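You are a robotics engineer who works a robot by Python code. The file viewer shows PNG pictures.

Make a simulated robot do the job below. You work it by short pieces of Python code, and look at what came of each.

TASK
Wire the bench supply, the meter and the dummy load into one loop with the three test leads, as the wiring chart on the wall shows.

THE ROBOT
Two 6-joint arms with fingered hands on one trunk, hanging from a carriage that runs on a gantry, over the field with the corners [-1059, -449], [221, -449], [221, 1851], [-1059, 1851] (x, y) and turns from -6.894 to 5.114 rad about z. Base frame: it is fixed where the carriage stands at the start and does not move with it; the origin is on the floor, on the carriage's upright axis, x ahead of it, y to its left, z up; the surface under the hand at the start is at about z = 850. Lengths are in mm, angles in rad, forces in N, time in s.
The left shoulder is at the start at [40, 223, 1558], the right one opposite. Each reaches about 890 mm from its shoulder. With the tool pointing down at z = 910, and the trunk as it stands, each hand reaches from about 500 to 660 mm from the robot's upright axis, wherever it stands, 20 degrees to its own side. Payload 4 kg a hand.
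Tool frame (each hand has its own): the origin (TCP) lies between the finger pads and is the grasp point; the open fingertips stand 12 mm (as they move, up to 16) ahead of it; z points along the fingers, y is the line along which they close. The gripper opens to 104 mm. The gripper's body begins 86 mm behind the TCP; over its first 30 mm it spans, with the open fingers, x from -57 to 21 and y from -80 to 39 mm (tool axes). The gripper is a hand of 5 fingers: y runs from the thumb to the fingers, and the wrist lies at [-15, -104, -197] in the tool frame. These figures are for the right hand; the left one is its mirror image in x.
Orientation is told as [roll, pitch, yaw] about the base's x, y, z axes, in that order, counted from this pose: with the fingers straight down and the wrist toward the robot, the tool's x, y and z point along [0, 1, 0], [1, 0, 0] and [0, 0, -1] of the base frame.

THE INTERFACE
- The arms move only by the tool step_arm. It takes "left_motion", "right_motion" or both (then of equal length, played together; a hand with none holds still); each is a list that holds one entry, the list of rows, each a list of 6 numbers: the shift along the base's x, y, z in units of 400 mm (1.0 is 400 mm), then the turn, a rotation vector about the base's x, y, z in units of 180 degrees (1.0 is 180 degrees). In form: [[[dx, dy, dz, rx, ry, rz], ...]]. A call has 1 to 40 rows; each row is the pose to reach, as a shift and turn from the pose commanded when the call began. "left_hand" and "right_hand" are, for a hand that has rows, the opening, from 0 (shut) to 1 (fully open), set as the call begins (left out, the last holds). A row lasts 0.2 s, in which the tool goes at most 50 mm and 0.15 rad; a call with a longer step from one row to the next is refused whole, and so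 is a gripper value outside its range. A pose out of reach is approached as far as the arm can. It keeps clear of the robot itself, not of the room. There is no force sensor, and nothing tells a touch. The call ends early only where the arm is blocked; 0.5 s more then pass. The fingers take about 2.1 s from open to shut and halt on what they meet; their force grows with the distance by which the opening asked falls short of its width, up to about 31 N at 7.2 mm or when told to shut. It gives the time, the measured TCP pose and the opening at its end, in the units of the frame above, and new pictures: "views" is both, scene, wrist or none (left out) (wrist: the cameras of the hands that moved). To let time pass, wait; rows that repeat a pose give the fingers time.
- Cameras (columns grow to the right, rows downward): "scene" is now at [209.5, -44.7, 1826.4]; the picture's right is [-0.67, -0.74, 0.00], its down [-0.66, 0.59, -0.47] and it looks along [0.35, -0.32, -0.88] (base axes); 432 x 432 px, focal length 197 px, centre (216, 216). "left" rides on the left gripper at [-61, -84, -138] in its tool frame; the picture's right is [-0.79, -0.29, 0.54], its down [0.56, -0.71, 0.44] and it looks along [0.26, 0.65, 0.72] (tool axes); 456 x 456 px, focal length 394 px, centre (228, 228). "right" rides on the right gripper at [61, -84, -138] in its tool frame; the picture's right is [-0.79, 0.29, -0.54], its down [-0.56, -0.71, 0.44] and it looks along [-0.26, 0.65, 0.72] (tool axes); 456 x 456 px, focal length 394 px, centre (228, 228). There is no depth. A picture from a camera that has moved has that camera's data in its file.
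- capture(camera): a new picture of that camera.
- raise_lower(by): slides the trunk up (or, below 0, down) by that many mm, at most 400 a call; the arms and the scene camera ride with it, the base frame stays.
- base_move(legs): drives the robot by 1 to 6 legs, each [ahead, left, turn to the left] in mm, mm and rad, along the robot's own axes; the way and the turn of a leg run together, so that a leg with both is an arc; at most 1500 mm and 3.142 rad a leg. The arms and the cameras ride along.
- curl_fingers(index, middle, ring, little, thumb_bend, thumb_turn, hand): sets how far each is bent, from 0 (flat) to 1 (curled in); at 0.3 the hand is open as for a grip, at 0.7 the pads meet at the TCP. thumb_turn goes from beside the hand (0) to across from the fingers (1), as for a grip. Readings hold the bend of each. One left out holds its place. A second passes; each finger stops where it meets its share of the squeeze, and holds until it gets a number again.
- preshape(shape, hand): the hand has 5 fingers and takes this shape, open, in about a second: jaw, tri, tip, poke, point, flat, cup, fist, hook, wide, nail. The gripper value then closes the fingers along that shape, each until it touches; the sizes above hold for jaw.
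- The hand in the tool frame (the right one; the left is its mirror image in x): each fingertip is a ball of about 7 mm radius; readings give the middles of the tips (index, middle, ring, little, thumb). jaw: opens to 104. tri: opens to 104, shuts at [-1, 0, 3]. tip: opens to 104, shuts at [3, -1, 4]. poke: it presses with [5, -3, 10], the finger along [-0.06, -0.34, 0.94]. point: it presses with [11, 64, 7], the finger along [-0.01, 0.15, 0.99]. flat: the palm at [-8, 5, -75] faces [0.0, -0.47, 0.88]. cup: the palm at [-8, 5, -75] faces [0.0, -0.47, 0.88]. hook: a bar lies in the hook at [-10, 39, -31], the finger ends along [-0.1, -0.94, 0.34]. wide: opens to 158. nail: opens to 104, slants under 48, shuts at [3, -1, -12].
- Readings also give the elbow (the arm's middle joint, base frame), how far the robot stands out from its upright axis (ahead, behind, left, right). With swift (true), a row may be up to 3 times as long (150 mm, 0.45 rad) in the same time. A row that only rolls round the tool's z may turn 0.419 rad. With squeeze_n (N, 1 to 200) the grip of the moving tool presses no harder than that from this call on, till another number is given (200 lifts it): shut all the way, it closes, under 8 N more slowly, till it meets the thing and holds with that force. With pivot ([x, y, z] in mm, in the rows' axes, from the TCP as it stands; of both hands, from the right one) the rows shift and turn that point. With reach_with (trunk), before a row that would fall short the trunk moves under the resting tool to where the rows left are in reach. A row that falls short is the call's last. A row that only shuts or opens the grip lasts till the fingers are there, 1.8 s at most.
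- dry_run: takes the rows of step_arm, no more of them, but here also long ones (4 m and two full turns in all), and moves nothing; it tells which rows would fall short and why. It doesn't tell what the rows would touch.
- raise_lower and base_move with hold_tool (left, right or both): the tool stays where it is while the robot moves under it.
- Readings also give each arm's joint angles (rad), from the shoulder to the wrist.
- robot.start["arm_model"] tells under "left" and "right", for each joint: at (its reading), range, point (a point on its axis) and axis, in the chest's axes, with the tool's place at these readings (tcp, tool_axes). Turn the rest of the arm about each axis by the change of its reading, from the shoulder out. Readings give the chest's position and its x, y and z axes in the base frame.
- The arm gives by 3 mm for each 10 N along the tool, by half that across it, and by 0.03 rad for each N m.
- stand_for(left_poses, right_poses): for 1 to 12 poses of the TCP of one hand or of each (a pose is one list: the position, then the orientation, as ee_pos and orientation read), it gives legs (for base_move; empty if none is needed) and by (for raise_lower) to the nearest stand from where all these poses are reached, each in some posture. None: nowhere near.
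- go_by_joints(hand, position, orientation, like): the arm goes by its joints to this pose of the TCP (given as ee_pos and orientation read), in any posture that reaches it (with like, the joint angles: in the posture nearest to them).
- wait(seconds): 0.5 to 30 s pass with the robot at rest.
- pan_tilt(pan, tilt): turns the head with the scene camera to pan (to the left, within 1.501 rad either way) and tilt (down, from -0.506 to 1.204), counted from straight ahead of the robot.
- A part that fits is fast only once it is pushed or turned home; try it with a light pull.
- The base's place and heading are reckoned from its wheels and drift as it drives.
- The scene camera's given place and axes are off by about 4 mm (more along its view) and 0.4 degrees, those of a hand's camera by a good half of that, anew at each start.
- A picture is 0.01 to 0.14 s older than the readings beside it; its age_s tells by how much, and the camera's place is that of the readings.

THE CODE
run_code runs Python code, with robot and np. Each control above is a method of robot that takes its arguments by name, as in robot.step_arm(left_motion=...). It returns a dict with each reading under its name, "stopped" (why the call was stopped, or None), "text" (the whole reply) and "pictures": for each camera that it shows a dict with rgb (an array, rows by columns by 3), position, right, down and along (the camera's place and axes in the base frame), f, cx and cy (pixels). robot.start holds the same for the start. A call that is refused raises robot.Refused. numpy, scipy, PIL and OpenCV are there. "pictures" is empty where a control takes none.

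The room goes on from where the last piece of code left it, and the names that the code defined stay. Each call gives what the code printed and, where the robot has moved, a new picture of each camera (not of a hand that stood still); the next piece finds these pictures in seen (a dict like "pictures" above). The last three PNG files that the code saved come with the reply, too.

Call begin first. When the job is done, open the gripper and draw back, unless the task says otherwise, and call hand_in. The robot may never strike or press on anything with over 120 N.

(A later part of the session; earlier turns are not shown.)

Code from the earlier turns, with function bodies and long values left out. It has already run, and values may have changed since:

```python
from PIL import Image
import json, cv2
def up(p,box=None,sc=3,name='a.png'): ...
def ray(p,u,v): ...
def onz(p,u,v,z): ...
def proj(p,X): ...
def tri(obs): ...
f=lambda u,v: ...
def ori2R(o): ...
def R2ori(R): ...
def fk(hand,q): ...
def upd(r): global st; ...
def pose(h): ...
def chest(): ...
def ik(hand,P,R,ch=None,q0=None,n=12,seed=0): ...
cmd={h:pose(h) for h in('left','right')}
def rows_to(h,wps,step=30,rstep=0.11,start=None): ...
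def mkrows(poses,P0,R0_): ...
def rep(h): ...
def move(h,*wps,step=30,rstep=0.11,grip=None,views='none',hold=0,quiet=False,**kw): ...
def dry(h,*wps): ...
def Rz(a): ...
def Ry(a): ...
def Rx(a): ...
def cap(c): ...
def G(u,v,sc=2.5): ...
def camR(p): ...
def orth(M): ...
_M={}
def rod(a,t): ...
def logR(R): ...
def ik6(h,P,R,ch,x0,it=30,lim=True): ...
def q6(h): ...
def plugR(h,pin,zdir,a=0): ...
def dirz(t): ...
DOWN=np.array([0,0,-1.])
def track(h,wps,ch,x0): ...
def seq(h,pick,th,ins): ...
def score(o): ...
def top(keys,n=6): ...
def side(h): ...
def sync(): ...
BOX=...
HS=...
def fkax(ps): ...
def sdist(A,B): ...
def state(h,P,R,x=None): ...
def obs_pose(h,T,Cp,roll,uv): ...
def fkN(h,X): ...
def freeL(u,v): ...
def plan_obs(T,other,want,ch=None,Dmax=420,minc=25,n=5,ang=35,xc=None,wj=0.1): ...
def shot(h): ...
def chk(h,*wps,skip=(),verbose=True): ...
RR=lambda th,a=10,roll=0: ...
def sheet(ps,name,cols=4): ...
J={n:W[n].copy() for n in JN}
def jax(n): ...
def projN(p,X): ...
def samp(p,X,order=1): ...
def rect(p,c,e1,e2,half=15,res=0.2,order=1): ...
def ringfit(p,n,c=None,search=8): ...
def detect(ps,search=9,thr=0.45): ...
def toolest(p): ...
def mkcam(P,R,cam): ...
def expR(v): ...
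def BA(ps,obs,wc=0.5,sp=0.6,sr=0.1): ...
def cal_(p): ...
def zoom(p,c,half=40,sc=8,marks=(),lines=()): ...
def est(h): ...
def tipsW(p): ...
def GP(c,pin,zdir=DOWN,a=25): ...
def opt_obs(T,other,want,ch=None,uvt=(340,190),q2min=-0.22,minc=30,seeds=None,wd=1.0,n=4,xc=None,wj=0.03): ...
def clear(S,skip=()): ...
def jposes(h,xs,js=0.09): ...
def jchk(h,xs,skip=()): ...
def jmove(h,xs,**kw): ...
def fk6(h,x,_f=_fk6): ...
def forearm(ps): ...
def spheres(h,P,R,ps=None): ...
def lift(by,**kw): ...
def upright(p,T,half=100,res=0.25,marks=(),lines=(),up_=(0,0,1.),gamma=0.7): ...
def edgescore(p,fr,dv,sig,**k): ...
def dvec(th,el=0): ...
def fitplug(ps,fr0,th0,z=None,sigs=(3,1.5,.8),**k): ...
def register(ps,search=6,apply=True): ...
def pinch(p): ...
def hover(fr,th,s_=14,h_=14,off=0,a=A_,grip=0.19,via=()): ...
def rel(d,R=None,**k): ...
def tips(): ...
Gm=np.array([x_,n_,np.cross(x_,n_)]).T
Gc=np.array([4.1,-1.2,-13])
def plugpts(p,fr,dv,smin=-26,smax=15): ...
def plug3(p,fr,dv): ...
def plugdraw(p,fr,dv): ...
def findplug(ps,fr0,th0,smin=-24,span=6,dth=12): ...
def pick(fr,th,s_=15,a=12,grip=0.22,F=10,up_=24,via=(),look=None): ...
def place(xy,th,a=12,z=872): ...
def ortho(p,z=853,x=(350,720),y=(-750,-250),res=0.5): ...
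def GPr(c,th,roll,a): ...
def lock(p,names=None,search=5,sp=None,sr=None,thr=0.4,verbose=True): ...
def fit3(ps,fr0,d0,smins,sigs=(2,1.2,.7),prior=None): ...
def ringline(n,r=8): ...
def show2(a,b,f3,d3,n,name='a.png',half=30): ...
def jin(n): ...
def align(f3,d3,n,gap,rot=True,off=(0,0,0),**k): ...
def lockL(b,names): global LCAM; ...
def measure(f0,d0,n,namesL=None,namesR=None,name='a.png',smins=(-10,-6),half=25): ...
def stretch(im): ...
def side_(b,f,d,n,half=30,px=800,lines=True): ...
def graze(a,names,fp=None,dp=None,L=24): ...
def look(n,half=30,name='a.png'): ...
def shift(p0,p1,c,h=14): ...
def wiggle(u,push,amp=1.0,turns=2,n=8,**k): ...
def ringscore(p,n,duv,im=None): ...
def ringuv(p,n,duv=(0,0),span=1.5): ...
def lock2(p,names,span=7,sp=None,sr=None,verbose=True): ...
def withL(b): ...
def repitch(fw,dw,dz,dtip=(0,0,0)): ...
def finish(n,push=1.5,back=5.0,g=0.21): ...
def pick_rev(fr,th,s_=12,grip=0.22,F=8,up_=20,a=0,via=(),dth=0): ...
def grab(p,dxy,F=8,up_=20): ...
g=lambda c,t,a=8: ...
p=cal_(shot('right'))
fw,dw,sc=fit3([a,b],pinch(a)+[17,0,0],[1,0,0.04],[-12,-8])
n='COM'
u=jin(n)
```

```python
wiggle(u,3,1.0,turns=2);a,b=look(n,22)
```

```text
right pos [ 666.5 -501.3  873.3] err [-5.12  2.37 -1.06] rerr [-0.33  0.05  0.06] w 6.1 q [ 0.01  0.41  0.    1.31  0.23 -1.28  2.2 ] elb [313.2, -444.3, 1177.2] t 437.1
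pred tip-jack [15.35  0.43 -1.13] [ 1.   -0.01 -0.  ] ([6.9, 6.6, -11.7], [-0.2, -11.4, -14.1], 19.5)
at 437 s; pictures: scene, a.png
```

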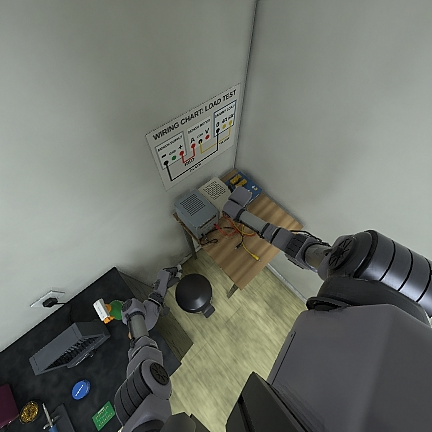

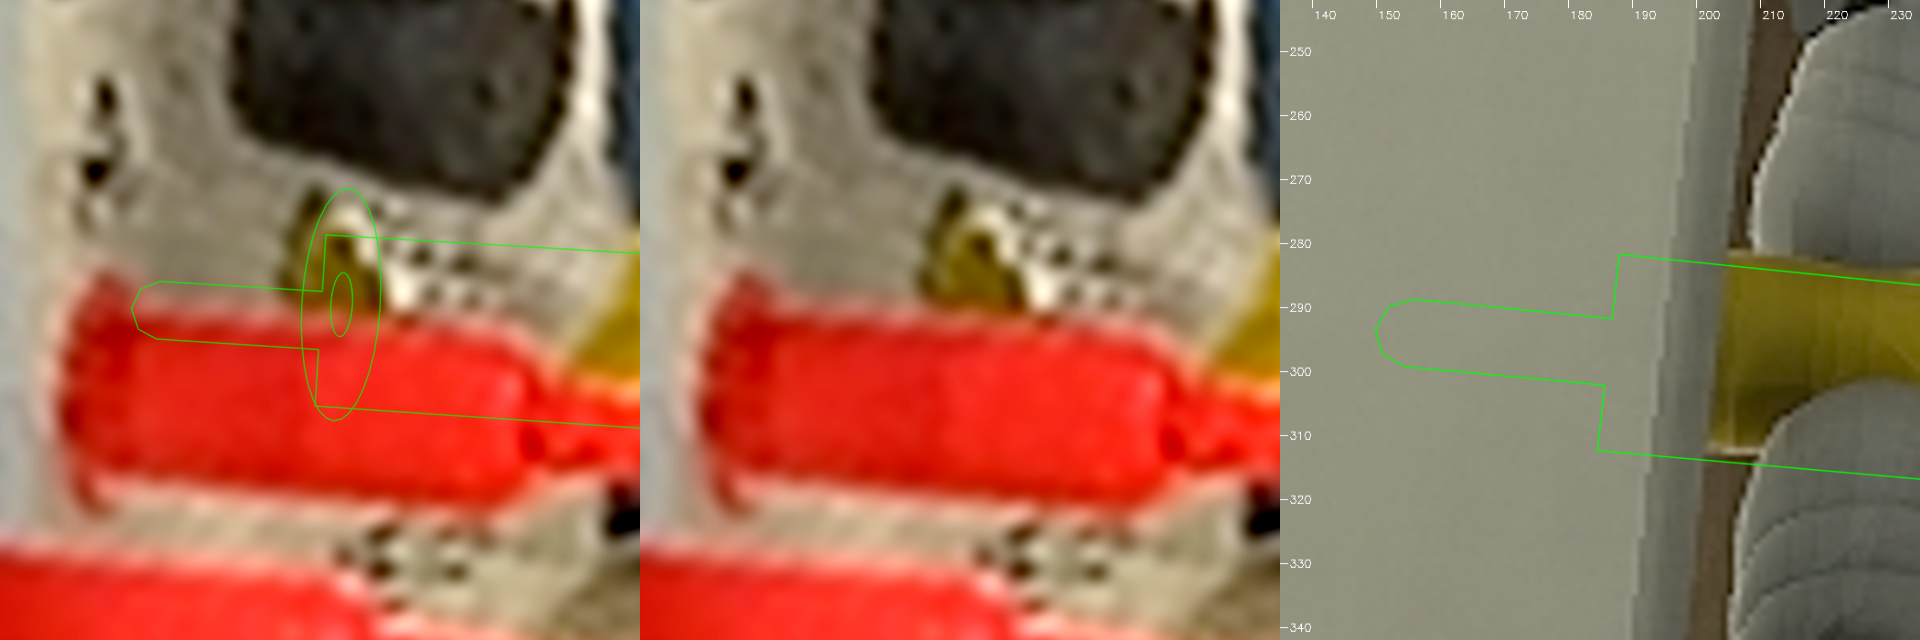

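```python
Image.fromarray(np.hstack([side_(b,J['COM'],u,'COM',60,800,lines=False)[:800,:800],cv2.resize(zoom(a,(200,292),90,5),(800,800))])).save('a.png')
```

```text
at 437 s; pictures: a.png
```

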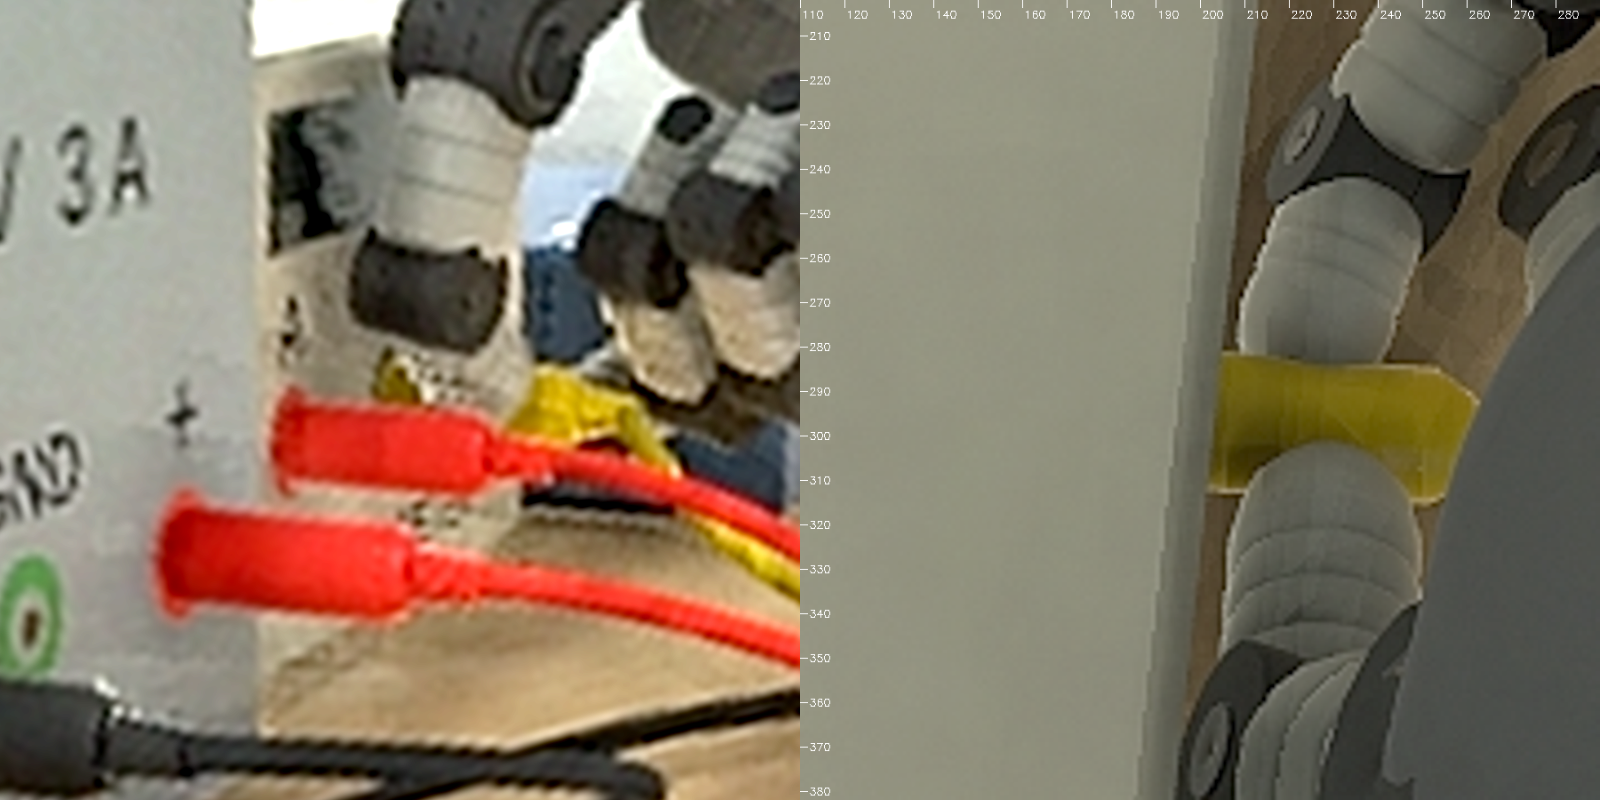

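```python
finish('COM',1.2,6.0);rel([-25,0,12]);a=lock2(cal_(shot('right')),['V'],span=3); b=withL(shot('left')); show2(a,b,J['COM'],u,'COM','b.png',35)
```

```text
right pos [ 666.9 -501.2  873. ] err [-5.92  2.47 -1.36] rerr [-0.33  0.05  0.06] w 6.5 q [ 0.02  0.41  0.    1.31  0.23 -1.28  2.19] elb [314.5, -447.9, 1177.7] t 439.4
right pos [ 665.  -502.   874.1] err [-1.82  1.66 -0.26] rerr [-0.27 -0.13 -0.03] w 6.1 q [ 0.01  0.41  0.    1.32  0.23 -1.28  2.2 ] elb [312.5, -448.6, 1174.6] t 440.5
right pos [ 634.8 -512.2  905.5] err [0.67 0.53 0.62] rerr [-0.2   0.06  0.03] w 22.0 q [-0.14  0.49  0.    1.54  0.31 -1.35  2.28] elb [273.1, -482.5, 1187.8] t 445.0
lock2 right [-1.07  1.23 -0.13  0.01  0.01  0.  ] [('V', 40, [0.0, 0.0])]
at 445 s; pictures: scene, right, b.png
```

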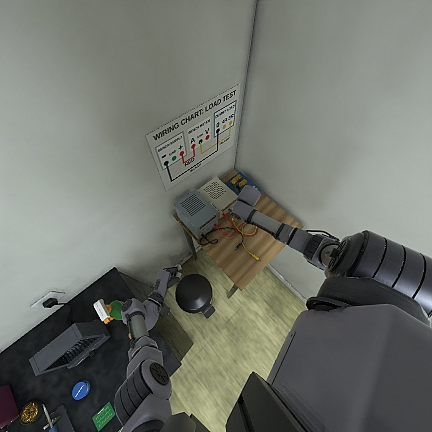

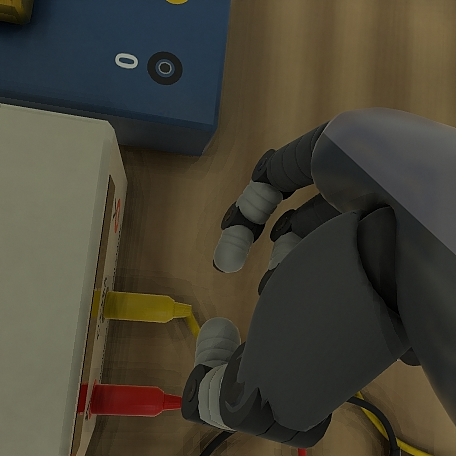

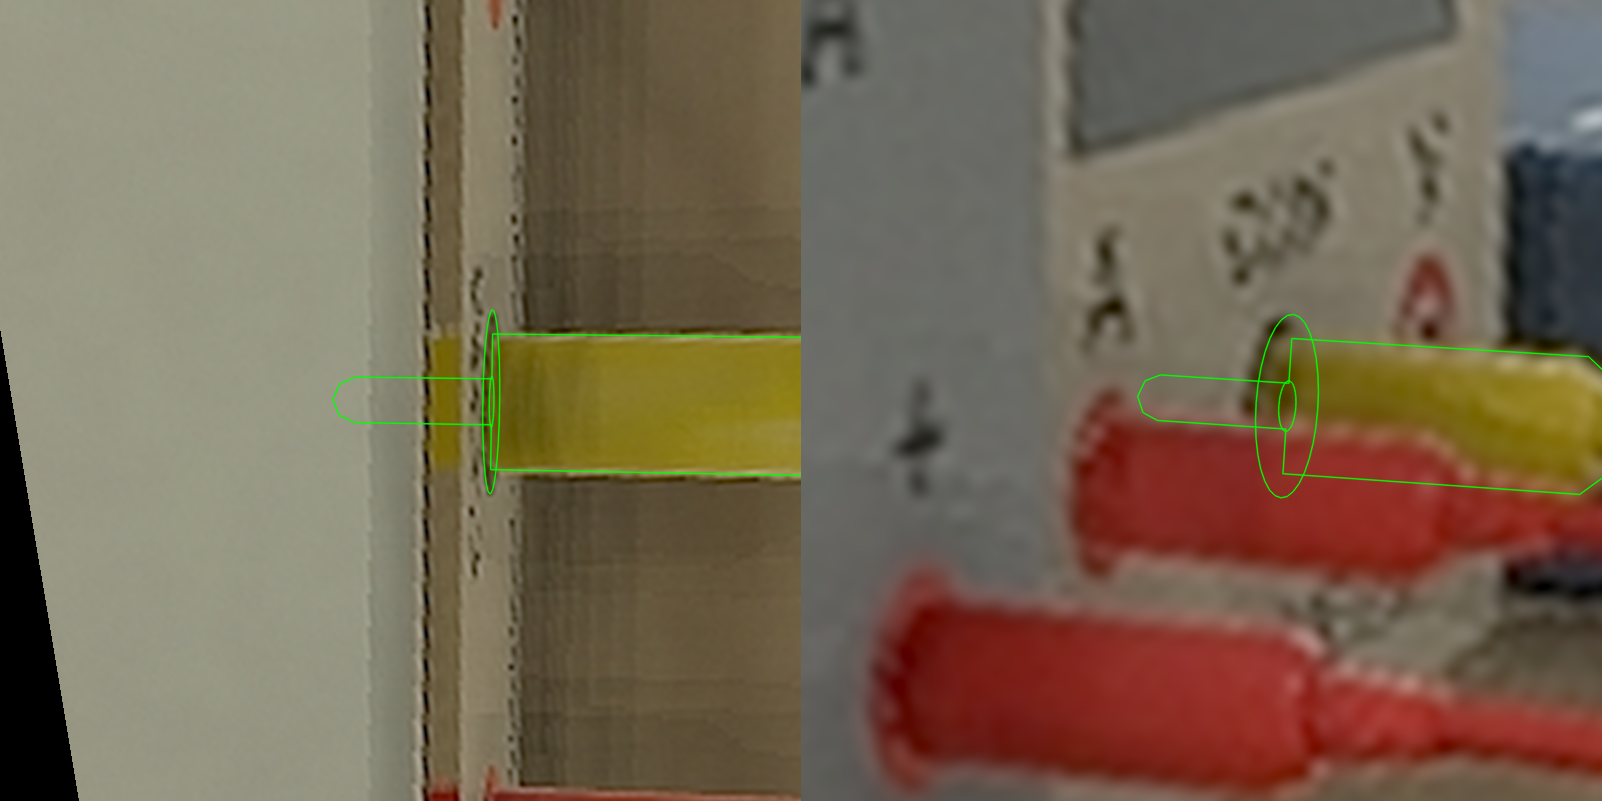

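```python
print(BOX);print(Gm,Gc);print(J)
rel([-40,0,70],quiet=True)
w=GP([520,-450,1010],dirz(60),DOWN,15);chk('right',w);move('right',w)
p1=cal_(shot('right'))
```

```text
{'table': ([358, -738, 780], [870, -268, 850]), 'supply': ([666, -420, 850], [860, -288, 990]), 'meter': ([680, -572, 850], [860, -443, 938]), 'load': ([637, -725, 850], [820, -587, 900]), 'res': ([720, -700, 890], [800, -610, 915]), 'wallx': ([875, -3000, 0], [2000, 3000, 3000]), 'wally': ([-3000, -2000, 0], [2000, -742, 3000]), 'bench': ([320, 90, 0], [900, 1500, 810]), 'stuff': ([600, 230, 0], [900, 1500, 1020]), 'bottle': ([615, 145, 0], [720, 195, 1010]), 'bottle2': ([625, 125, 0], [720, 215, 920])}
[[ 0.97  0.24 -0.  ]
 [-0.24  0.97 -0.02]
 [ 0.    0.02  1.  ]] [  4.1  -1.2 -13. ]
{'minus': array([ 667.07, -315.02,  886.9 ]), 'gnd': array([ 666.25, -355.1 ,  886.91]), 'plus': array([ 665.44, -395.17,  886.92]), 'A': array([ 680.32, -467.29,  886.84]), 'COM': array([ 680.29, -507.46,  886.85]), 'V': array([ 680.24, -547.63,  886.85]), '0': array([ 667.36, -615.88,  899.07]), '4R': array([ 667.32, -655.96,  899.07]), '8R': array([ 667.28, -696.04,  899.07])}
chk (90.889, 'meter', 7) margin 0.36 other 305 q2min 0.48 [-0.74  0.48  2.15 -0.23 -1.    1.55]
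right pos [ 520.1 -450.1  996.9] err [0.14 0.76 0.56] rerr [ 0.05 -0.18  0.15] w 22.0 q [-0.73  0.47  0.    2.15 -0.23 -1.    1.54] elb [105.4, -511.6, 1245.4] t 448.8
at 449 s; pictures: scene, right
```

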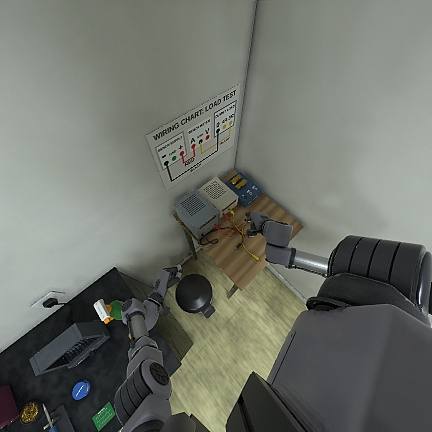

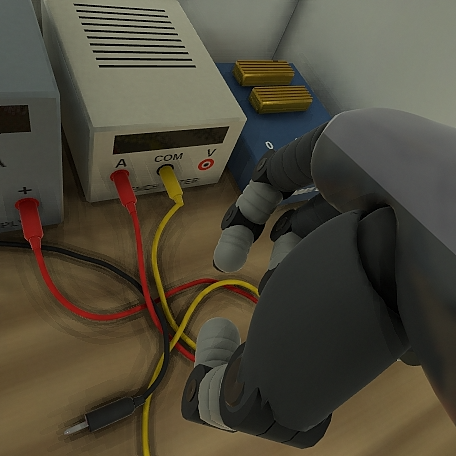

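```python
w=GP([470,-520,1010],dirz(100),DOWN,25);chk('right',w);move('right',w,hold=1)
p2=cal_(shot('right'))
w=GP([450,-500,980],dirz(150),DOWN,20);chk('right',w);move('right',w,hold=1)
p3=cal_(shot('right'))
Image.fromarray(np.hstack([ortho(p,res=0.6,y=(-700,-270)) for p in(p1,p2,p3)])).save('a.png')
up(cap('scene'),(190,170,310,290),8,'b.png')
```

```text
IK fail at [ 495.04 -484.59  996.38] [ 0.34  0.08 -0.41] [-0.98  0.86  2.08 -0.24 -0.65  1.85]
time_s: 450.1
left_ee_pos: [588.9, -140.7, 891.6]
left_orientation: [-0.936, -0.412, -0.454]
left_gripper_width: 0.0
left_shape: fist
left_bend: [0.95, 1.0, 1.0, 1.0, 1.0, 0.78]
left_fingertips: [[-5.7, -14.4, -50.3], [9.6, -7.2, -57.0], [25.1, -9.1, -62.8], [42.2, -11.0, -66.5], [-22.0, 32.1, -30.8]]
left_joint angles: [0.515, -0.195, 0.0, 0.339, 1.48, -1.115, -1.407]
left_elbow: [362.7, 91.7, 1211.6]
right_ee_pos: [494.1, -485.1, 995.0]
right_orientation: [0.345, 0.076, -0.384]
right_gripper_width: 22.0
right_shape: nail
right_bend: [0.72, 0.93, 0.95, 0.96, 0.5, 1.0]
right_fingertips: [[7.3, 16.7, -12.0], [-10.7, -4.1, -47.1], [-26.3, -7.3, -54.7], [-41.3, -8.8, -62.8], [0.7, -18.8, -13.1]]
right_joint angles: [-1.157, 1.143, 0.0, 1.934, -0.642, -0.414, 2.445]
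right_elbow: [202.7, -653.7, 1407.6]
right hand out of reach, approached as far as the arm can: row 4 (row 4: joint 1 at its end (1 is at the shoulder); short by 5.0 mm and 0.035 rad)
right joints allow a turn about the tool's z of: [2.094, 0.0]
trunk travel left (down, up): [-666.0, 134.0]
robot x, y, heading: [163.9, -109.2, 0.213]
stands out: [491.0, 151.0, 288.0, 612.0]
chest position: [167.2, -110.9, 1491.7]
chest axes: [[0.9781, 0.2081, -0.0001], [-0.2081, 0.9781, 0.0001], [0.0001, -0.0001, 1.0]]
head pan, tilt: [-0.951, 1.1]
right pos [ 494.1 -485.1  995. ] err [0. 0. 0.] rerr [0. 0. 0.] w 22.0 q [-1.16  1.14  0.    1.93 -0.64 -0.41  2.44] elb [202.7, -653.7, 1407.6] t 450.1
IK fail at [ 489.67 -486.53  992.13] [ 0.35  0.08 -0.26] [-1.16  1.14  1.93 -0.64 -0.41  2.44]
time_s: 450.9
left_ee_pos: [589.2, -141.0, 891.8]
left_orientation: [-0.936, -0.412, -0.454]
left_gripper_width: 0.0
left_shape: fist
left_bend: [0.95, 1.0, 1.0, 1.0, 1.0, 0.78]
left_fingertips: [[-5.7, -14.4, -50.3], [9.6, -7.2, -57.0], [25.1, -9.1, -62.8], [42.2, -11.0, -66.5], [-22.0, 32.1, -30.8]]
left_joint angles: [0.515, -0.195, 0.0, 0.339, 1.48, -1.115, -1.407]
left_elbow: [361.9, 88.8, 1213.0]
right_ee_pos: [491.4, -484.8, 994.0]
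right_orientation: [0.345, 0.078, -0.332]
right_gripper_width: 22.0
right_shape: nail
right_bend: [0.72, 0.93, 0.95, 0.96, 0.5, 1.0]
right_fingertips: [[7.3, 16.7, -12.0], [-10.7, -4.1, -47.1], [-26.3, -7.3, -54.7], [-41.3, -8.8, -62.8], [0.7, -18.8, -13.1]]
right_joint angles: [-1.175, 1.19, 0.0, 1.895, -0.756, -0.37, 2.564]
right_elbow: [214.9, -656.4, 1416.5]
right hand out of reach, approached as far as the arm can: row 1 (row 1: joint 1 at its end (1 is at the shoulder); short by 3.0 mm and 0.052 rad)
right joints allow a turn about the tool's z of: [0.0, 0.0]
trunk travel left (down, up): [-666.0, 134.0]
robot x, y, heading: [163.9, -109.2, 0.213]
stands out: [491.0, 138.0, 288.0, 616.0]
chest position: [167.4, -111.1, 1491.7]
chest axes: [[0.9781, 0.208, 0.0], [-0.208, 0.9781, -0.0001], [-0.0001, 0.0001, 1.0]]
head pan, tilt: [-0.951, 1.1]
right pos [ 491.4 -484.8  994. ] err [0. 0. 0.] rerr [0. 0. 0.] w 22.0 q [-1.18  1.19  0.    1.9  -0.76 -0.37  2.56] elb [214.9, -656.4, 1416.5] t 450.9
at 451 s; pictures: scene, right, b.png
```

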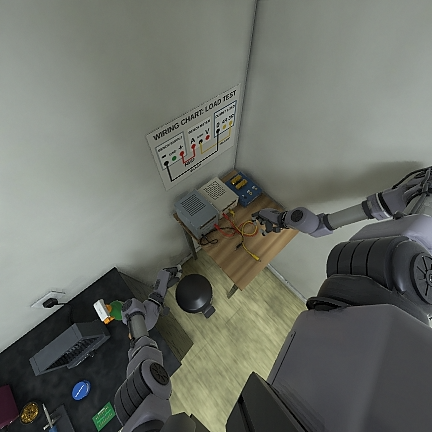

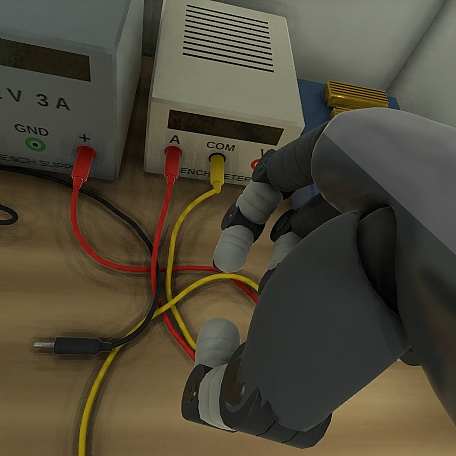

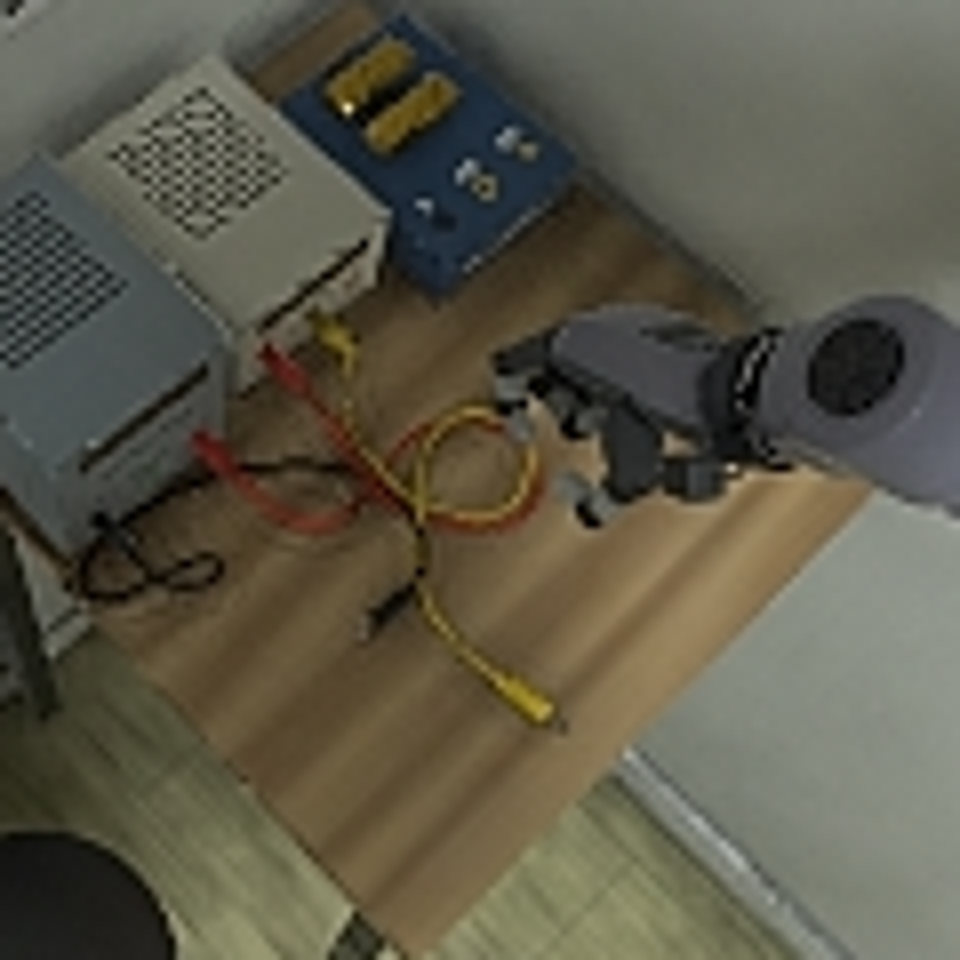

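```python
def safe(h,*wps,skip=(),minc=5,minq2=-0.2,**k):
    x=q6(h);worst=(1e9,);mm=9;oh='left' if h=='right' else 'right';So=state(oh,*pose(oh))[1];sd=1e9;q2=9
    for P,R in rows_to(h,wps,25,0.1):
        o=ik6(h,P,R,chest(),x)
        assert o is not None,('IK fail',P,R2ori(R),x)
        x=o[0];S=spheres(h,P,R,o[1]);worst=min(worst,clear(S,skip));mm=min(mm,o[2]);sd=min(sd,sdist(S,So));q2=min(q2,x[1])
    print('chk',worst,'margin',round(mm,2),'other',round(sd),'q2min',round(q2,2),x)
    assert worst[0]>minc and sd>10 and q2>minq2
    return move(h,*wps,**k)
print(_M['right'][3]);print(HS.round())
w=GP([520,-450,1000],dirz(60),DOWN,15);safe('right',w)
Image.fromarray(np.hstack([ortho(p,res=0.6,y=(-650,-270)) for p in(p1,p3)])).save('a.png')
```

```text
[[-1.15  2.97]
 [-0.4   2.57]
 [ 0.03  2.51]
 [-2.86  2.86]
 [-2.01  2.01]
 [-3.    3.  ]]
[[ -17.   20.  -50.   42.]
 [ -17.  -10.  -90.   48.]
 [ -15.  -50. -125.   45.]
 [   0.  -38.  -45.   22.]
 [ -15.  -75. -160.   45.]
 [ -15. -104. -197.   55.]
 [  61.  -84. -138.   24.]
 [  10.   20.  -30.   22.]]
chk (51.656, 'wally', 8) margin 0.09 other 302 q2min 0.45 [-0.72  0.45  2.11 -0.24 -0.98  1.53]
right pos [ 521.2 -451.5  983.7] err [ 1.24 -0.64 -2.64] rerr [0.37 0.07 0.09] w 22.0 q [-0.72  0.45  0.    2.11 -0.23 -0.97  1.53] elb [104.4, -505.3, 1237.0] t 452.4
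at 452 s; pictures: scene, right, a.png
```

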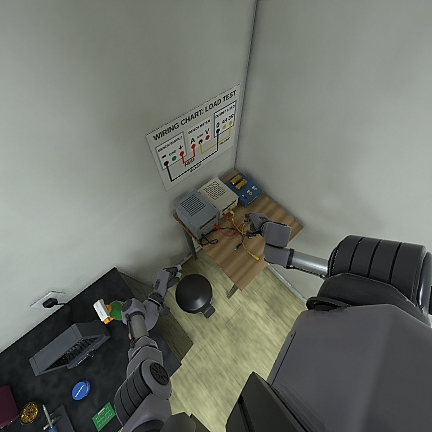

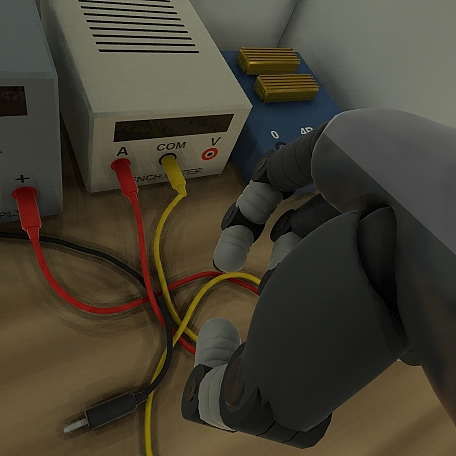

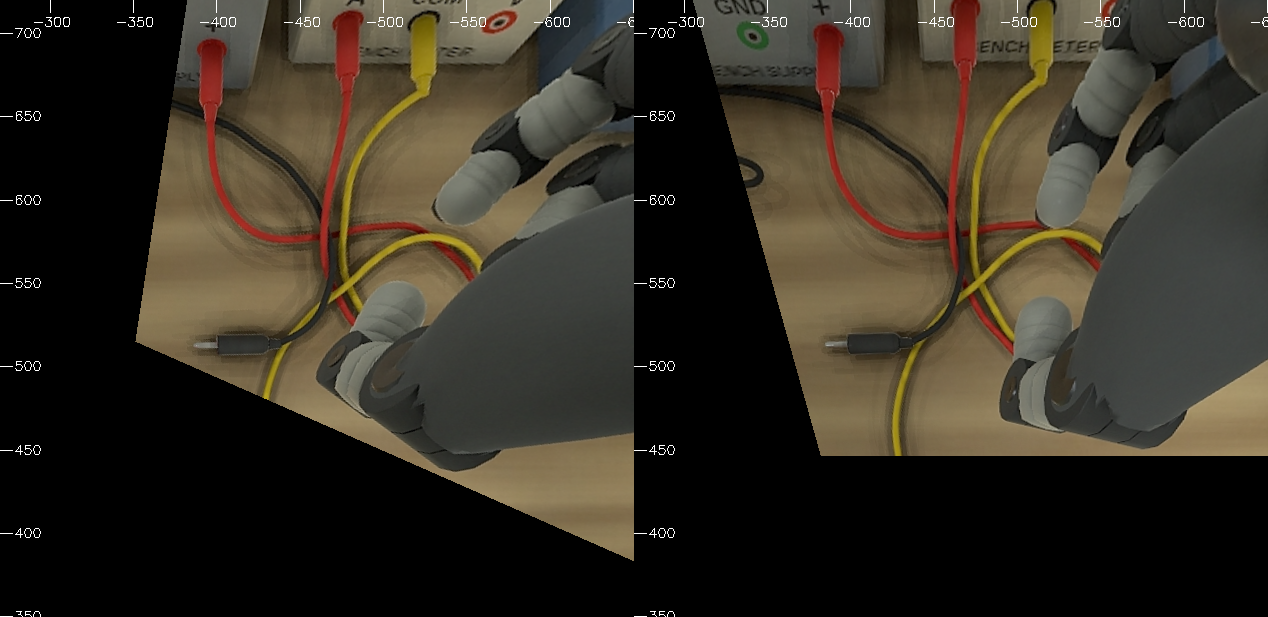

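```python
def CH(x,y,hd,z): return np.array([x+3.3,y-1.7,z]),Rz(np.degrees(hd)) if abs(Rz(90)[0,1]+1)<1e-6 else Rz(hd)
print(CH(163.9,-109.2,0.208,1491.7),chest())
def ikall(h,P,R,ch,seeds):
    out=[]
    for s in seeds:
        o=ik6(h,P,R,ch,s,it=60)
        if o is not None and not any(np.abs(o[0]-k[0]).max()<.1 for k in out): out.append(o)
    return out
rs=np.random.RandomState(0)
seeds=[[0,0.4,1.3,a,b,c] for a in(-2,-0.7,0.7,2) for b in(-1,1) for c in(-2,0,2)]
for n_ in('8R','0'):
  for z in(1491,1430,1380):
    for psi in(-90,-80,-70,-60,-50,-40,-30,-20,-10):
        P,R=GP(J[n_]+[0,0,19],DOWN,dirz(psi),21)
        for o in ikall('right',P,R,CH(163.9,-109.2,0.208,z),seeds[::3]):
            S=spheres('right',P,R,o[1]);print(n_,z,psi,o[0],round(o[2],2),clear(S,('table','load')),'elb',o[1][2].round())
```

```text
(array([ 167.2, -110.9, 1491.7]), array([[ 0.98, -0.21,  0.  ],
       [ 0.21,  0.98,  0.  ],
       [ 0.  ,  0.  ,  1.  ]])) (array([ 167.3, -111.4, 1491.7]), array([[ 0.98, -0.21,  0.  ],
       [ 0.21,  0.98,  0.  ],
       [-0.  , -0.  ,  1.  ]]))
8R 1491 -90 [ 0.08  0.47  0.53 -1.66 -0.8   1.47] 0.5 (10.177, 'res', 7) elb [ 339. -461. 1187.]
8R 1491 -90 [ 0.02  0.51  1.03  1.94  0.86 -2.26] 0.74 (10.177, 'res', 7) elb [ 322. -477. 1191.]
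8R 1491 -80 [-0.01  0.52  0.6  -1.84 -0.71  1.64] 0.57 (13.255, 'res', 7) elb [ 315. -484. 1193.]
8R 1491 -80 [-0.07  0.54  1.09  1.85  0.72 -2.17] 0.83 (13.255, 'res', 7) elb [ 298. -492. 1194.]
8R 1491 -70 [-0.07  0.59  0.63 -2.09 -0.64  1.88] 0.59 (16.899, 'res', 7) elb [ 303. -506. 1204.]
8R 1491 -70 [-0.13  0.56  1.1   1.66  0.6  -1.99] 0.96 (16.899, 'res', 7) elb [ 282. -502. 1198.]
8R 1491 -60 [-0.09  0.65  0.62 -2.4  -0.64  2.18] 0.46 (21.002, 'res', 7) elb [ 301. -525. 1217.]
8R 1491 -60 [-0.16  0.56  1.05  1.28  0.51 -1.65] 0.96 (21.002, 'res', 7) elb [ 274. -503. 1199.]
8R 1491 -50 [-0.13  0.54  0.85  0.67  0.57 -1.1 ] 0.81 (23.807, 'wally', 3) elb [ 282. -496. 1195.]
8R 1491 -40 [ 0.01  0.54  0.47  0.18  0.84 -0.7 ] 0.43 (15.394, 'wally', 3) elb [ 322. -488. 1197.]
8R 1430 -90 [-0.09  0.52  0.94 -1.32 -0.84  1.12] 0.91 (10.177, 'res', 7) elb [ 291. -487. 1130.]
8R 1430 -90 [-0.13  0.64  1.35  2.22  0.98 -2.46] 0.54 (10.177, 'res', 7) elb [ 290. -523. 1152.]
8R 1430 -80 [-0.18  0.59  0.98 -1.46 -0.71  1.28] 0.95 (13.255, 'res', 7) elb [ 270. -512. 1143.]
8R 1430 -80 [-0.22  0.69  1.4   2.17  0.83 -2.39] 0.62 (13.255, 'res', 7) elb [ 269. -541. 1164.]
8R 1430 -70 [-0.26  0.67  0.98 -1.67 -0.61  1.54] 0.9 (16.899, 'res', 7) elb [ 258. -537. 1161.]
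8R 1430 -70 [-0.3   0.73  1.41  2.07  0.69 -2.25] 0.75 (16.899, 'res', 7) elb [ 255. -556. 1177.]
8R 1430 -60 [-0.3   0.75  0.97 -1.98 -0.55  1.88] 0.85 (21.002, 'res', 7) elb [ 256. -561. 1181.]
8R 1430 -60 [-0.36  0.76  1.4   1.85  0.56 -2.04] 0.8 (21.002, 'res', 7) elb [ 244. -565. 1186.]
8R 1430 -50 [-0.32  0.83  0.93 -2.34 -0.56  2.24] 0.53 (3.578, 'wally', 13) elb [ 261. -578. 1200.]
8R 1430 -50 [-0.38  0.75  1.34  1.41  0.46 -1.65] 0.77 (23.807, 'wally', 3) elb [ 237. -564. 1185.]
8R 1430 -40 [-0.34  0.7   1.14  0.68  0.51 -1.01] 0.81 (15.394, 'wally', 3) elb [ 240. -550. 1172.]
8R 1430 -30 [-0.24  0.69  0.84  0.18  0.76 -0.58] 0.81 (-15.802, 'wally', 5) elb [ 264. -543. 1165.]
8R 1430 -20 [-0.03  0.69  0.42 -0.16  1.12 -0.4 ] 0.38 (-50.93, 'wally', 5) elb [ 320. -531. 1165.]
8R 1380 -90 [-0.18  0.58  1.19 -1.12 -0.91  0.93] 0.97 (10.177, 'res', 7) elb [ 270. -510. 1091.]
8R 1380 -90 [-0.21  0.76  1.54  2.39  1.09 -2.54] 0.46 (10.177, 'res', 7) elb [ 280. -558. 1131.]
8R 1380 -80 [-0.28  0.66  1.22 -1.21 -0.77  1.07] 0.87 (13.255, 'res', 7) elb [ 250. -536. 1110.]
8R 1380 -80 [-0.31  0.83  1.58  2.37  0.95 -2.46] 0.5 (13.255, 'res', 7) elb [ 263. -579. 1150.]
8R 1380 -70 [-0.37  0.75  1.21 -1.38 -0.64  1.31] 0.78 (16.899, 'res', 7) elb [ 239. -563. 1134.]
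8R 1380 -70 [-0.41  0.9   1.6   2.28  0.81 -2.33] 0.58 (16.899, 'res', 7) elb [ 251. -596. 1171.]
8R 1380 -60 [-0.44  0.85  1.18 -1.66 -0.56  1.65] 0.71 (21.002, 'res', 7) elb [ 238. -588. 1162.]
8R 1380 -60 [-0.49  0.94  1.59  2.12  0.67 -2.14] 0.66 (21.002, 'res', 7) elb [ 243. -607. 1187.]
8R 1380 -50 [-0.48  0.94  1.13 -2.   -0.55  2.04] 0.67 (1.908, 'wally', 13) elb [ 245. -607. 1187.]
8R 1380 -50 [-0.54  0.96  1.55  1.82  0.56 -1.86] 0.61 (4.615, 'wally', 13) elb [ 236. -612. 1195.]
8R 1380 -40 [-0.55  0.92  1.45  1.29  0.48 -1.41] 0.6 (15.394, 'wally', 3) elb [ 228. -605. 1186.]
8R 1380 -30 [-0.48  0.85  1.22  0.56  0.58 -0.79] 0.68 (-15.802, 'wally', 5) elb [ 230. -589. 1163.]
8R 1380 -20 [-0.34  0.82  0.92  0.11  0.85 -0.44] 0.81 (-50.93, 'wally', 5) elb [ 255. -578. 1149.]
8R 1380 -10 [-0.11  0.8   0.53 -0.23  1.21 -0.29] 0.49 (-55.0, 'wally', 5) elb [ 308. -563. 1139.]
0 1491 -90 [ 0.03  0.34  0.73 -1.58 -0.91  1.27] 0.7 (-16.876, 'meter', 0) elb [ 314. -425. 1168.]
0 1491 -90 [-0.02  0.39  1.2   1.92  0.97 -2.39] 0.61 (-16.876, 'meter', 0) elb [ 302. -443. 1172.]
0 1491 -80 [-0.06  0.4   0.81 -1.71 -0.79  1.38] 0.77 (-18.319, 'meter', 0) elb [ 290. -449. 1172.]
0 1491 -80 [-0.11  0.43  1.27  1.87  0.82 -2.34] 0.66 (-18.319, 'meter', 0) elb [ 277. -461. 1176.]
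0 1491 -70 [-0.13  0.47  0.85 -1.9  -0.68  1.57] 0.81 (-18.189, 'meter', 0) elb [ 273. -474. 1182.]
0 1491 -70 [-0.18  0.46  1.3   1.77  0.68 -2.24] 0.76 (-18.189, 'meter', 0) elb [ 259. -477. 1183.]
0 1491 -60 [-0.18  0.54  0.86 -2.15 -0.62  1.83] 0.71 (-16.406, 'meter', 0) elb [ 266. -500. 1196.]
0 1491 -60 [-0.23  0.49  1.3   1.57  0.54 -2.04] 0.89 (-16.406, 'meter', 0) elb [ 246. -488. 1189.]
0 1491 -50 [-0.2   0.62  0.86 -2.46 -0.6   2.13] 0.41 (-13.322, 'meter', 0) elb [ 267. -521. 1210.]
0 1491 -50 [-0.25  0.49  1.23  1.14  0.46 -1.65] 0.89 (-13.322, 'meter', 0) elb [ 240. -490. 1190.]
0 1491 -40 [-0.23  0.48  1.04  0.52  0.54 -1.08] 0.88 (-9.381, 'meter', 0) elb [ 247. -485. 1187.]
0 1491 -30 [-0.16  0.51  0.79  0.11  0.75 -0.72] 0.76 (-4.954, 'meter', 0) elb [ 270. -488. 1189.]
0 1491 -20 [-0.01  0.53  0.44 -0.17  1.06 -0.55] 0.41 (-0.307, 'meter', 0) elb [ 316. -486. 1195.]
0 1430 -90 [-0.1   0.38  1.09 -1.35 -0.95  0.98] 0.78 (-16.876, 'meter', 0) elb [ 278. -445. 1109.]
0 1430 -90 [-0.13  0.49  1.5   2.14  1.08 -2.58] 0.42 (-16.876, 'meter', 0) elb [ 277. -482. 1126.]
0 1430 -80 [-0.19  0.44  1.14 -1.43 -0.8   1.08] 0.84 (-18.319, 'meter', 0) elb [ 255. -471. 1119.]
0 1430 -80 [-0.22  0.55  1.55  2.13  0.93 -2.54] 0.46 (-18.319, 'meter', 0) elb [ 255. -504. 1137.]
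0 1430 -70 [-0.27  0.52  1.16 -1.57 -0.67  1.25] 0.88 (-18.189, 'meter', 0) elb [ 239. -499. 1135.]
0 1430 -70 [-0.3   0.61  1.58  2.09  0.78 -2.45] 0.55 (-18.189, 'meter', 0) elb [ 239. -525. 1152.]
0 1430 -60 [-0.33  0.62  1.16 -1.79 -0.57  1.52] 0.82 (-16.406, 'meter', 0) elb [ 233. -529. 1155.]
0 1430 -60 [-0.37  0.66  1.58  1.98  0.63 -2.32] 0.69 (-16.406, 'meter', 0) elb [ 228. -543. 1166.]
0 1430 -50 [-0.37  0.72  1.14 -2.09 -0.53  1.87] 0.77 (-13.322, 'meter', 0) elb [ 235. -556. 1177.]
0 1430 -50 [-0.42  0.69  1.56  1.74  0.49 -2.08] 0.73 (-13.322, 'meter', 0) elb [ 220. -553. 1176.]
0 1430 -40 [-0.44  0.68  1.48  1.22  0.4  -1.61] 0.72 (-9.381, 'meter', 0) elb [ 213. -550. 1174.]
0 1430 -30 [-0.39  0.64  1.26  0.45  0.5  -0.91] 0.76 (-4.954, 'meter', 0) elb [ 219. -538. 1163.]
0 1430 -20 [-0.32  0.66  1.02  0.05  0.74 -0.56] 0.83 (-0.307, 'meter', 0) elb [ 240. -538. 1162.]
0 1430 -10 [-0.2   0.67  0.76 -0.21  1.02 -0.4 ] 0.72 (-4.622, 'wally', 5) elb [ 275. -536. 1160.]
0 1380 -90 [-0.16  0.42  1.31 -1.19 -1.    0.79] 0.82 (-16.876, 'meter', 0) elb [ 262. -463. 1065.]
0 1380 -90 [-0.19  0.6   1.68  2.28  1.18 -2.68] 0.32 (-16.876, 'meter', 0) elb [ 269. -515. 1095.]
0 1380 -80 [-0.26  0.49  1.36 -1.24 -0.85  0.88] 0.89 (-18.319, 'meter', 0) elb [ 238. -490. 1079.]
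0 1380 -80 [-0.29  0.67  1.73  2.3   1.04 -2.63] 0.38 (-18.319, 'meter', 0) elb [ 250. -540. 1113.]
0 1380 -70 [-0.35  0.58  1.37 -1.33 -0.71  1.03] 0.8 (-18.189, 'meter', 0) elb [ 223. -521. 1100.]
0 1380 -70 [-0.38  0.75  1.75  2.28  0.9  -2.54] 0.47 (-18.189, 'meter', 0) elb [ 237. -564. 1135.]
0 1380 -60 [-0.43  0.69  1.36 -1.51 -0.6   1.29] 0.72 (-16.406, 'meter', 0) elb [ 217. -553. 1127.]
0 1380 -60 [-0.46  0.83  1.76  2.2   0.75 -2.4 ] 0.6 (-16.406, 'meter', 0) elb [ 229. -584. 1158.]
0 1380 -50 [-0.49  0.81  1.33 -1.78 -0.53  1.64] 0.66 (-13.322, 'meter', 0) elb [ 222. -583. 1157.]
0 1380 -50 [-0.53  0.88  1.74  2.03  0.61 -2.2 ] 0.62 (-13.322, 'meter', 0) elb [ 224. -598. 1176.]
0 1380 -40 [-0.58  0.9   1.7   1.71  0.49 -1.9 ] 0.57 (-9.381, 'meter', 0) elb [ 219. -603. 1184.]
0 1380 -30 [-0.57  0.85  1.58  1.07  0.43 -1.35] 0.58 (-4.954, 'meter', 0) elb [ 210. -594. 1173.]
0 1380 -20 [-0.51  0.8   1.34  0.35  0.58 -0.71] 0.65 (-0.307, 'meter', 0) elb [ 215. -580. 1155.]
0 1380 -10 [-0.4   0.8   1.09 -0.02  0.84 -0.42] 0.75 (-4.622, 'wally', 5) elb [ 238. -576. 1147.]
at 452 s; pictures: none, as the robot has not moved
```

```python
def trace(wps,x=None,ch=None,skip=('table',),start=None):
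    ch=ch or chest();x=q6('right') if x is None else np.array(x);P0,R0=start or cmd['right'];So=state('left',*pose('left'))[1]
    for P1,R1 in wps:
        N=int(max(np.linalg.norm(P1-P0)/15,np.linalg.norm(logR(R1@R0.T))/0.06,1))+1;worst=(1e9,);mm=9;dq=0
        for t in np.linspace(0,1,N+1)[1:]:
            P=P0+t*(P1-P0);R=expR(t*logR(R1@R0.T))@R0;o=ik6('right',P,R,ch,x)
            if o is None: print('fail',round(t,2),x);return None
            dq=max(dq,np.abs(o[0]-x).max());x=o[0];S=spheres('right',P,R,o[1]);worst=min(worst,clear(S,skip));mm=min(mm,o[2])
        print(P1.round(),x,'m',round(mm,2),'dq',round(dq,2),worst,'elb',o[1][2].round(),'oth',round(sdist(S,So)));P0,R0=P1,R1
    return x
xx=trace([GP([500,-420,940],dirz(60),DOWN,15)]+[GP([440,-425,930],dirz(t),DOWN,21) for t in(90,120,150,170,180,190,200)]+[GP([430,-425,858],dirz(185),DOWN,21)])
```

```text
[ 500. -421.  926.] [-0.67  0.21  1.94 -0.39 -0.82  1.43] m 0.43 dq 0.06 (117.269, 'supply', 7) elb [  86. -430. 1209.] oth 261
[ 440. -424.  916.] [-0.9   0.47  1.94  0.07 -0.37  0.99] m 0.26 dq 0.09 (133.679, 'supply', 7) elb [  70. -520. 1277.] oth 291
[ 440. -424.  916.] [-0.86  0.75  1.97  0.93 -0.41  0.05] m 0.26 dq 0.11 (96.226, 'wally', 8) elb [ 133. -586. 1305.] oth 280
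[ 440. -424.  916.] [-0.7   0.86  1.89  1.43 -0.75 -0.66] m 0.3 dq 0.1 (78.451, 'wally', 8) elb [ 189. -602. 1300.] oth 264
[ 439. -424.  916.] [-0.54  0.8   1.82  1.44 -1.09 -0.94] m 0.48 dq 0.06 (82.276, 'wally', 8) elb [ 209. -584. 1272.] oth 252
[ 439. -425.  916.] [-0.47  0.75  1.79  1.39 -1.26 -1.06] m 0.63 dq 0.06 (102.733, 'wally', 8) elb [ 218. -570. 1254.] oth 246
[ 439. -425.  916.] [-0.4   0.7   1.77  1.32 -1.43 -1.17] m 0.58 dq 0.06 (117.794, 'wally', 8) elb [ 226. -553. 1237.] oth 242
[ 439. -425.  916.] [-0.33  0.63  1.75  1.24 -1.59 -1.29] m 0.42 dq 0.05 (128.797, 'supply', 2) elb [ 234. -534. 1220.] oth 239
[ 429. -425.  844.] [-0.32  0.54  1.51  1.23 -1.37 -1.32] m 0.46 dq 0.05 (130.442, 'supply', 2) elb [ 228. -509. 1203.] oth 249
at 452 s; pictures: none, as the robot has not moved
```

```python
sc=cap('scene');A_1=onz(sc,(190+503/8,170+678/8),856);A_2=onz(sc,(190+552/8,170+714/8),856);print(A_1,A_2,np.degrees(np.arctan2(*(A_2-A_1)[[1,0]])))
safe('right',GP([500,-420,940],dirz(60),DOWN,15),*[GP([450,-425,930],dirz(t),DOWN,21) for t in(90,120,150,170)],GP([430,-435,905],dirz(185),DOWN,21),skip=('table',),rstep=0.09,hold=1)
p=cal_(shot('right'));Image.fromarray(ortho(p,z=855.7,x=(350,560),y=(-530,-340),res=0.3)).save('a.png')
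```

```text
Traceback (most recent call last):
  File "code108", line 1, in <module>
    sc=cap('scene');A_1=onz(sc,(190+503/8,170+678/8),856);A_2=onz(sc,(190+552/8,170+714/8),856);print(A_1,A_2,np.degrees(np.arctan2(*(A_2-A_1)[[1,0]])))
                        ~~~^^^^^^^^^^^^^^^^^^^^^^^^^^^^^^
TypeError: onz() missing 1 required positional argument: 'z'
at 452 s; pictures: none, as the robot has not moved
```

```python
A_1=onz(sc,190+503/8,170+678/8,856);A_2=onz(sc,190+552/8,170+714/8,856);print(A_1,A_2,np.degrees(np.arctan2(*(A_2-A_1)[[1,0]])))
safe('right',GP([500,-420,940],dirz(60),DOWN,15),*[GP([450,-425,930],dirz(t),DOWN,21) for t in(90,120,150,170)],GP([430,-435,905],dirz(185),DOWN,21),skip=('table',),rstep=0.09,hold=1)
p=cal_(shot('right'));Image.fromarray(ortho(p,z=855.7,x=(350,560),y=(-530,-340),res=0.3)).save('a.png')
```

```text
[ 444.56 -423.06  856.  ] [ 411.   -428.29  856.  ] -171.13899645760017
chk (81.216, 'wally', 8) margin 0.28 other 248 q2min 0.21 [-0.42  0.68  1.69  1.34 -1.34 -1.2 ]
right pos [ 430.9 -433.4  890.7] err [ 1.6   1.26 -0.64] rerr [-0.05 -0.35  0.15] w 22.0 q [-0.41  0.68  0.    1.69  1.33 -1.34 -1.2 ] elb [220.2, -547.5, 1235.8] t 458.5
at 459 s; pictures: scene, right, a.png
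```

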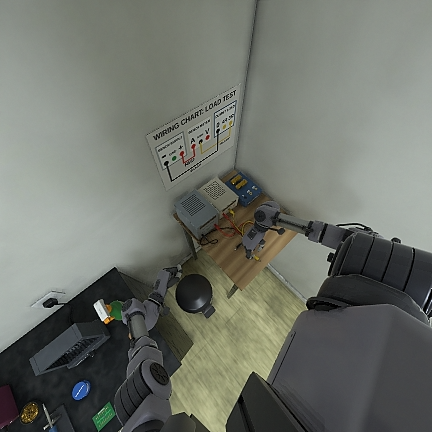

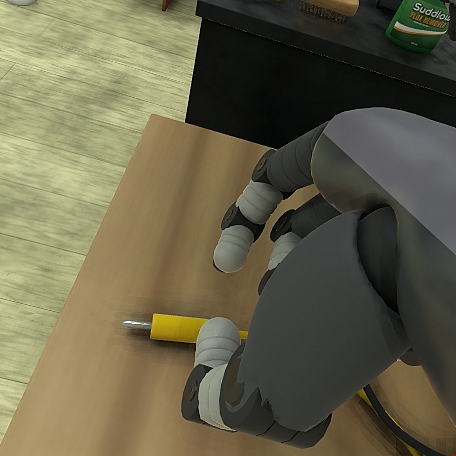

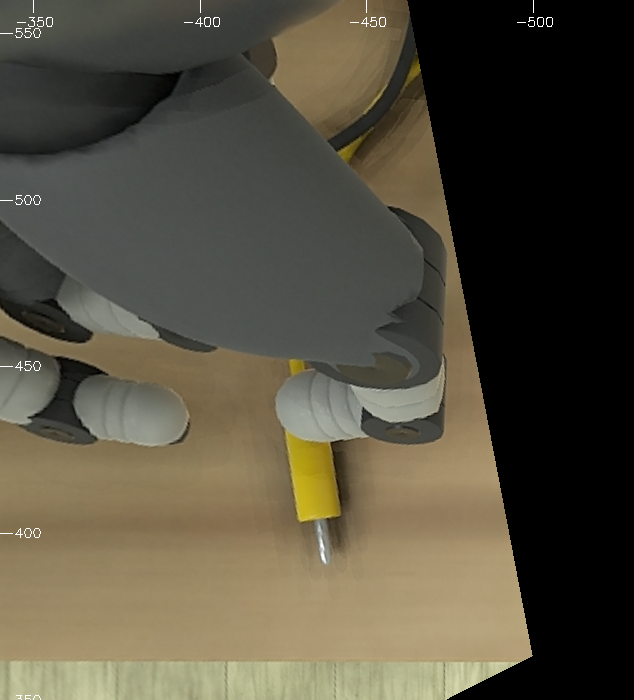

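```python
fr,th,scv=findplug([p],[404,-436,855.7],187,smin=-18);print(fr,th,scv)
q,q1,q2=pick(fr,th,s_=20,a=21,F=10,up_=24)
```

```text
[ 404.61 -436.09  855.7 ] 189.23130690110315 1.8603766516063371
right pos [ 423.9 -432.9  858.3] err [ 0.28 -0.3  -1.04] rerr [ 0.03 -0.3   0.04] w 22.0 q [-0.34  0.58  0.    1.56  1.23 -1.41 -1.34] elb [226.8, -517.6, 1210.6] t 460.3
fit [ 404.41 -435.96  855.7 ] 190.27617886945583 1.74 pinch rel: along 0.04220844107197861 across -0.01639377839026406 z 871.5463697637167 [7.3, 16.7, -12.0] [0.7, -18.8, -13.1]
right pos [ 424.7 -431.7  845.4] err [1.04 0.87 0.01] rerr [ 0.03 -0.36  0.04] w 22.3 q [-0.31  0.55  0.    1.5   1.21 -1.41 -1.38] elb [229.7, -511.4, 1203.2] t 462.2
down [ 424.04 -432.73  857.93] ([7.5, 16.8, -11.8], [0.7, -18.8, -13.1], 36.3)
shut [ 424.39 -434.55  858.07] ([7.1, 8.2, -12.1], [0.7, -14.0, -13.2], 23.1)
right pos [ 425.  -431.4  868.2] err [ 1.34  1.17 -1.19] rerr [-0.07 -0.18 -0.09] w 6.6 q [-0.36  0.6   0.    1.6   1.25 -1.41 -1.31] elb [221.7, -528.0, 1218.5] t 465.9
up [ 424.62 -433.52  880.75] ([7.1, 8.2, -12.1], [0.4, -12.5, -12.5], 21.8)
at 466 s; pictures: scene, right, a.png
```

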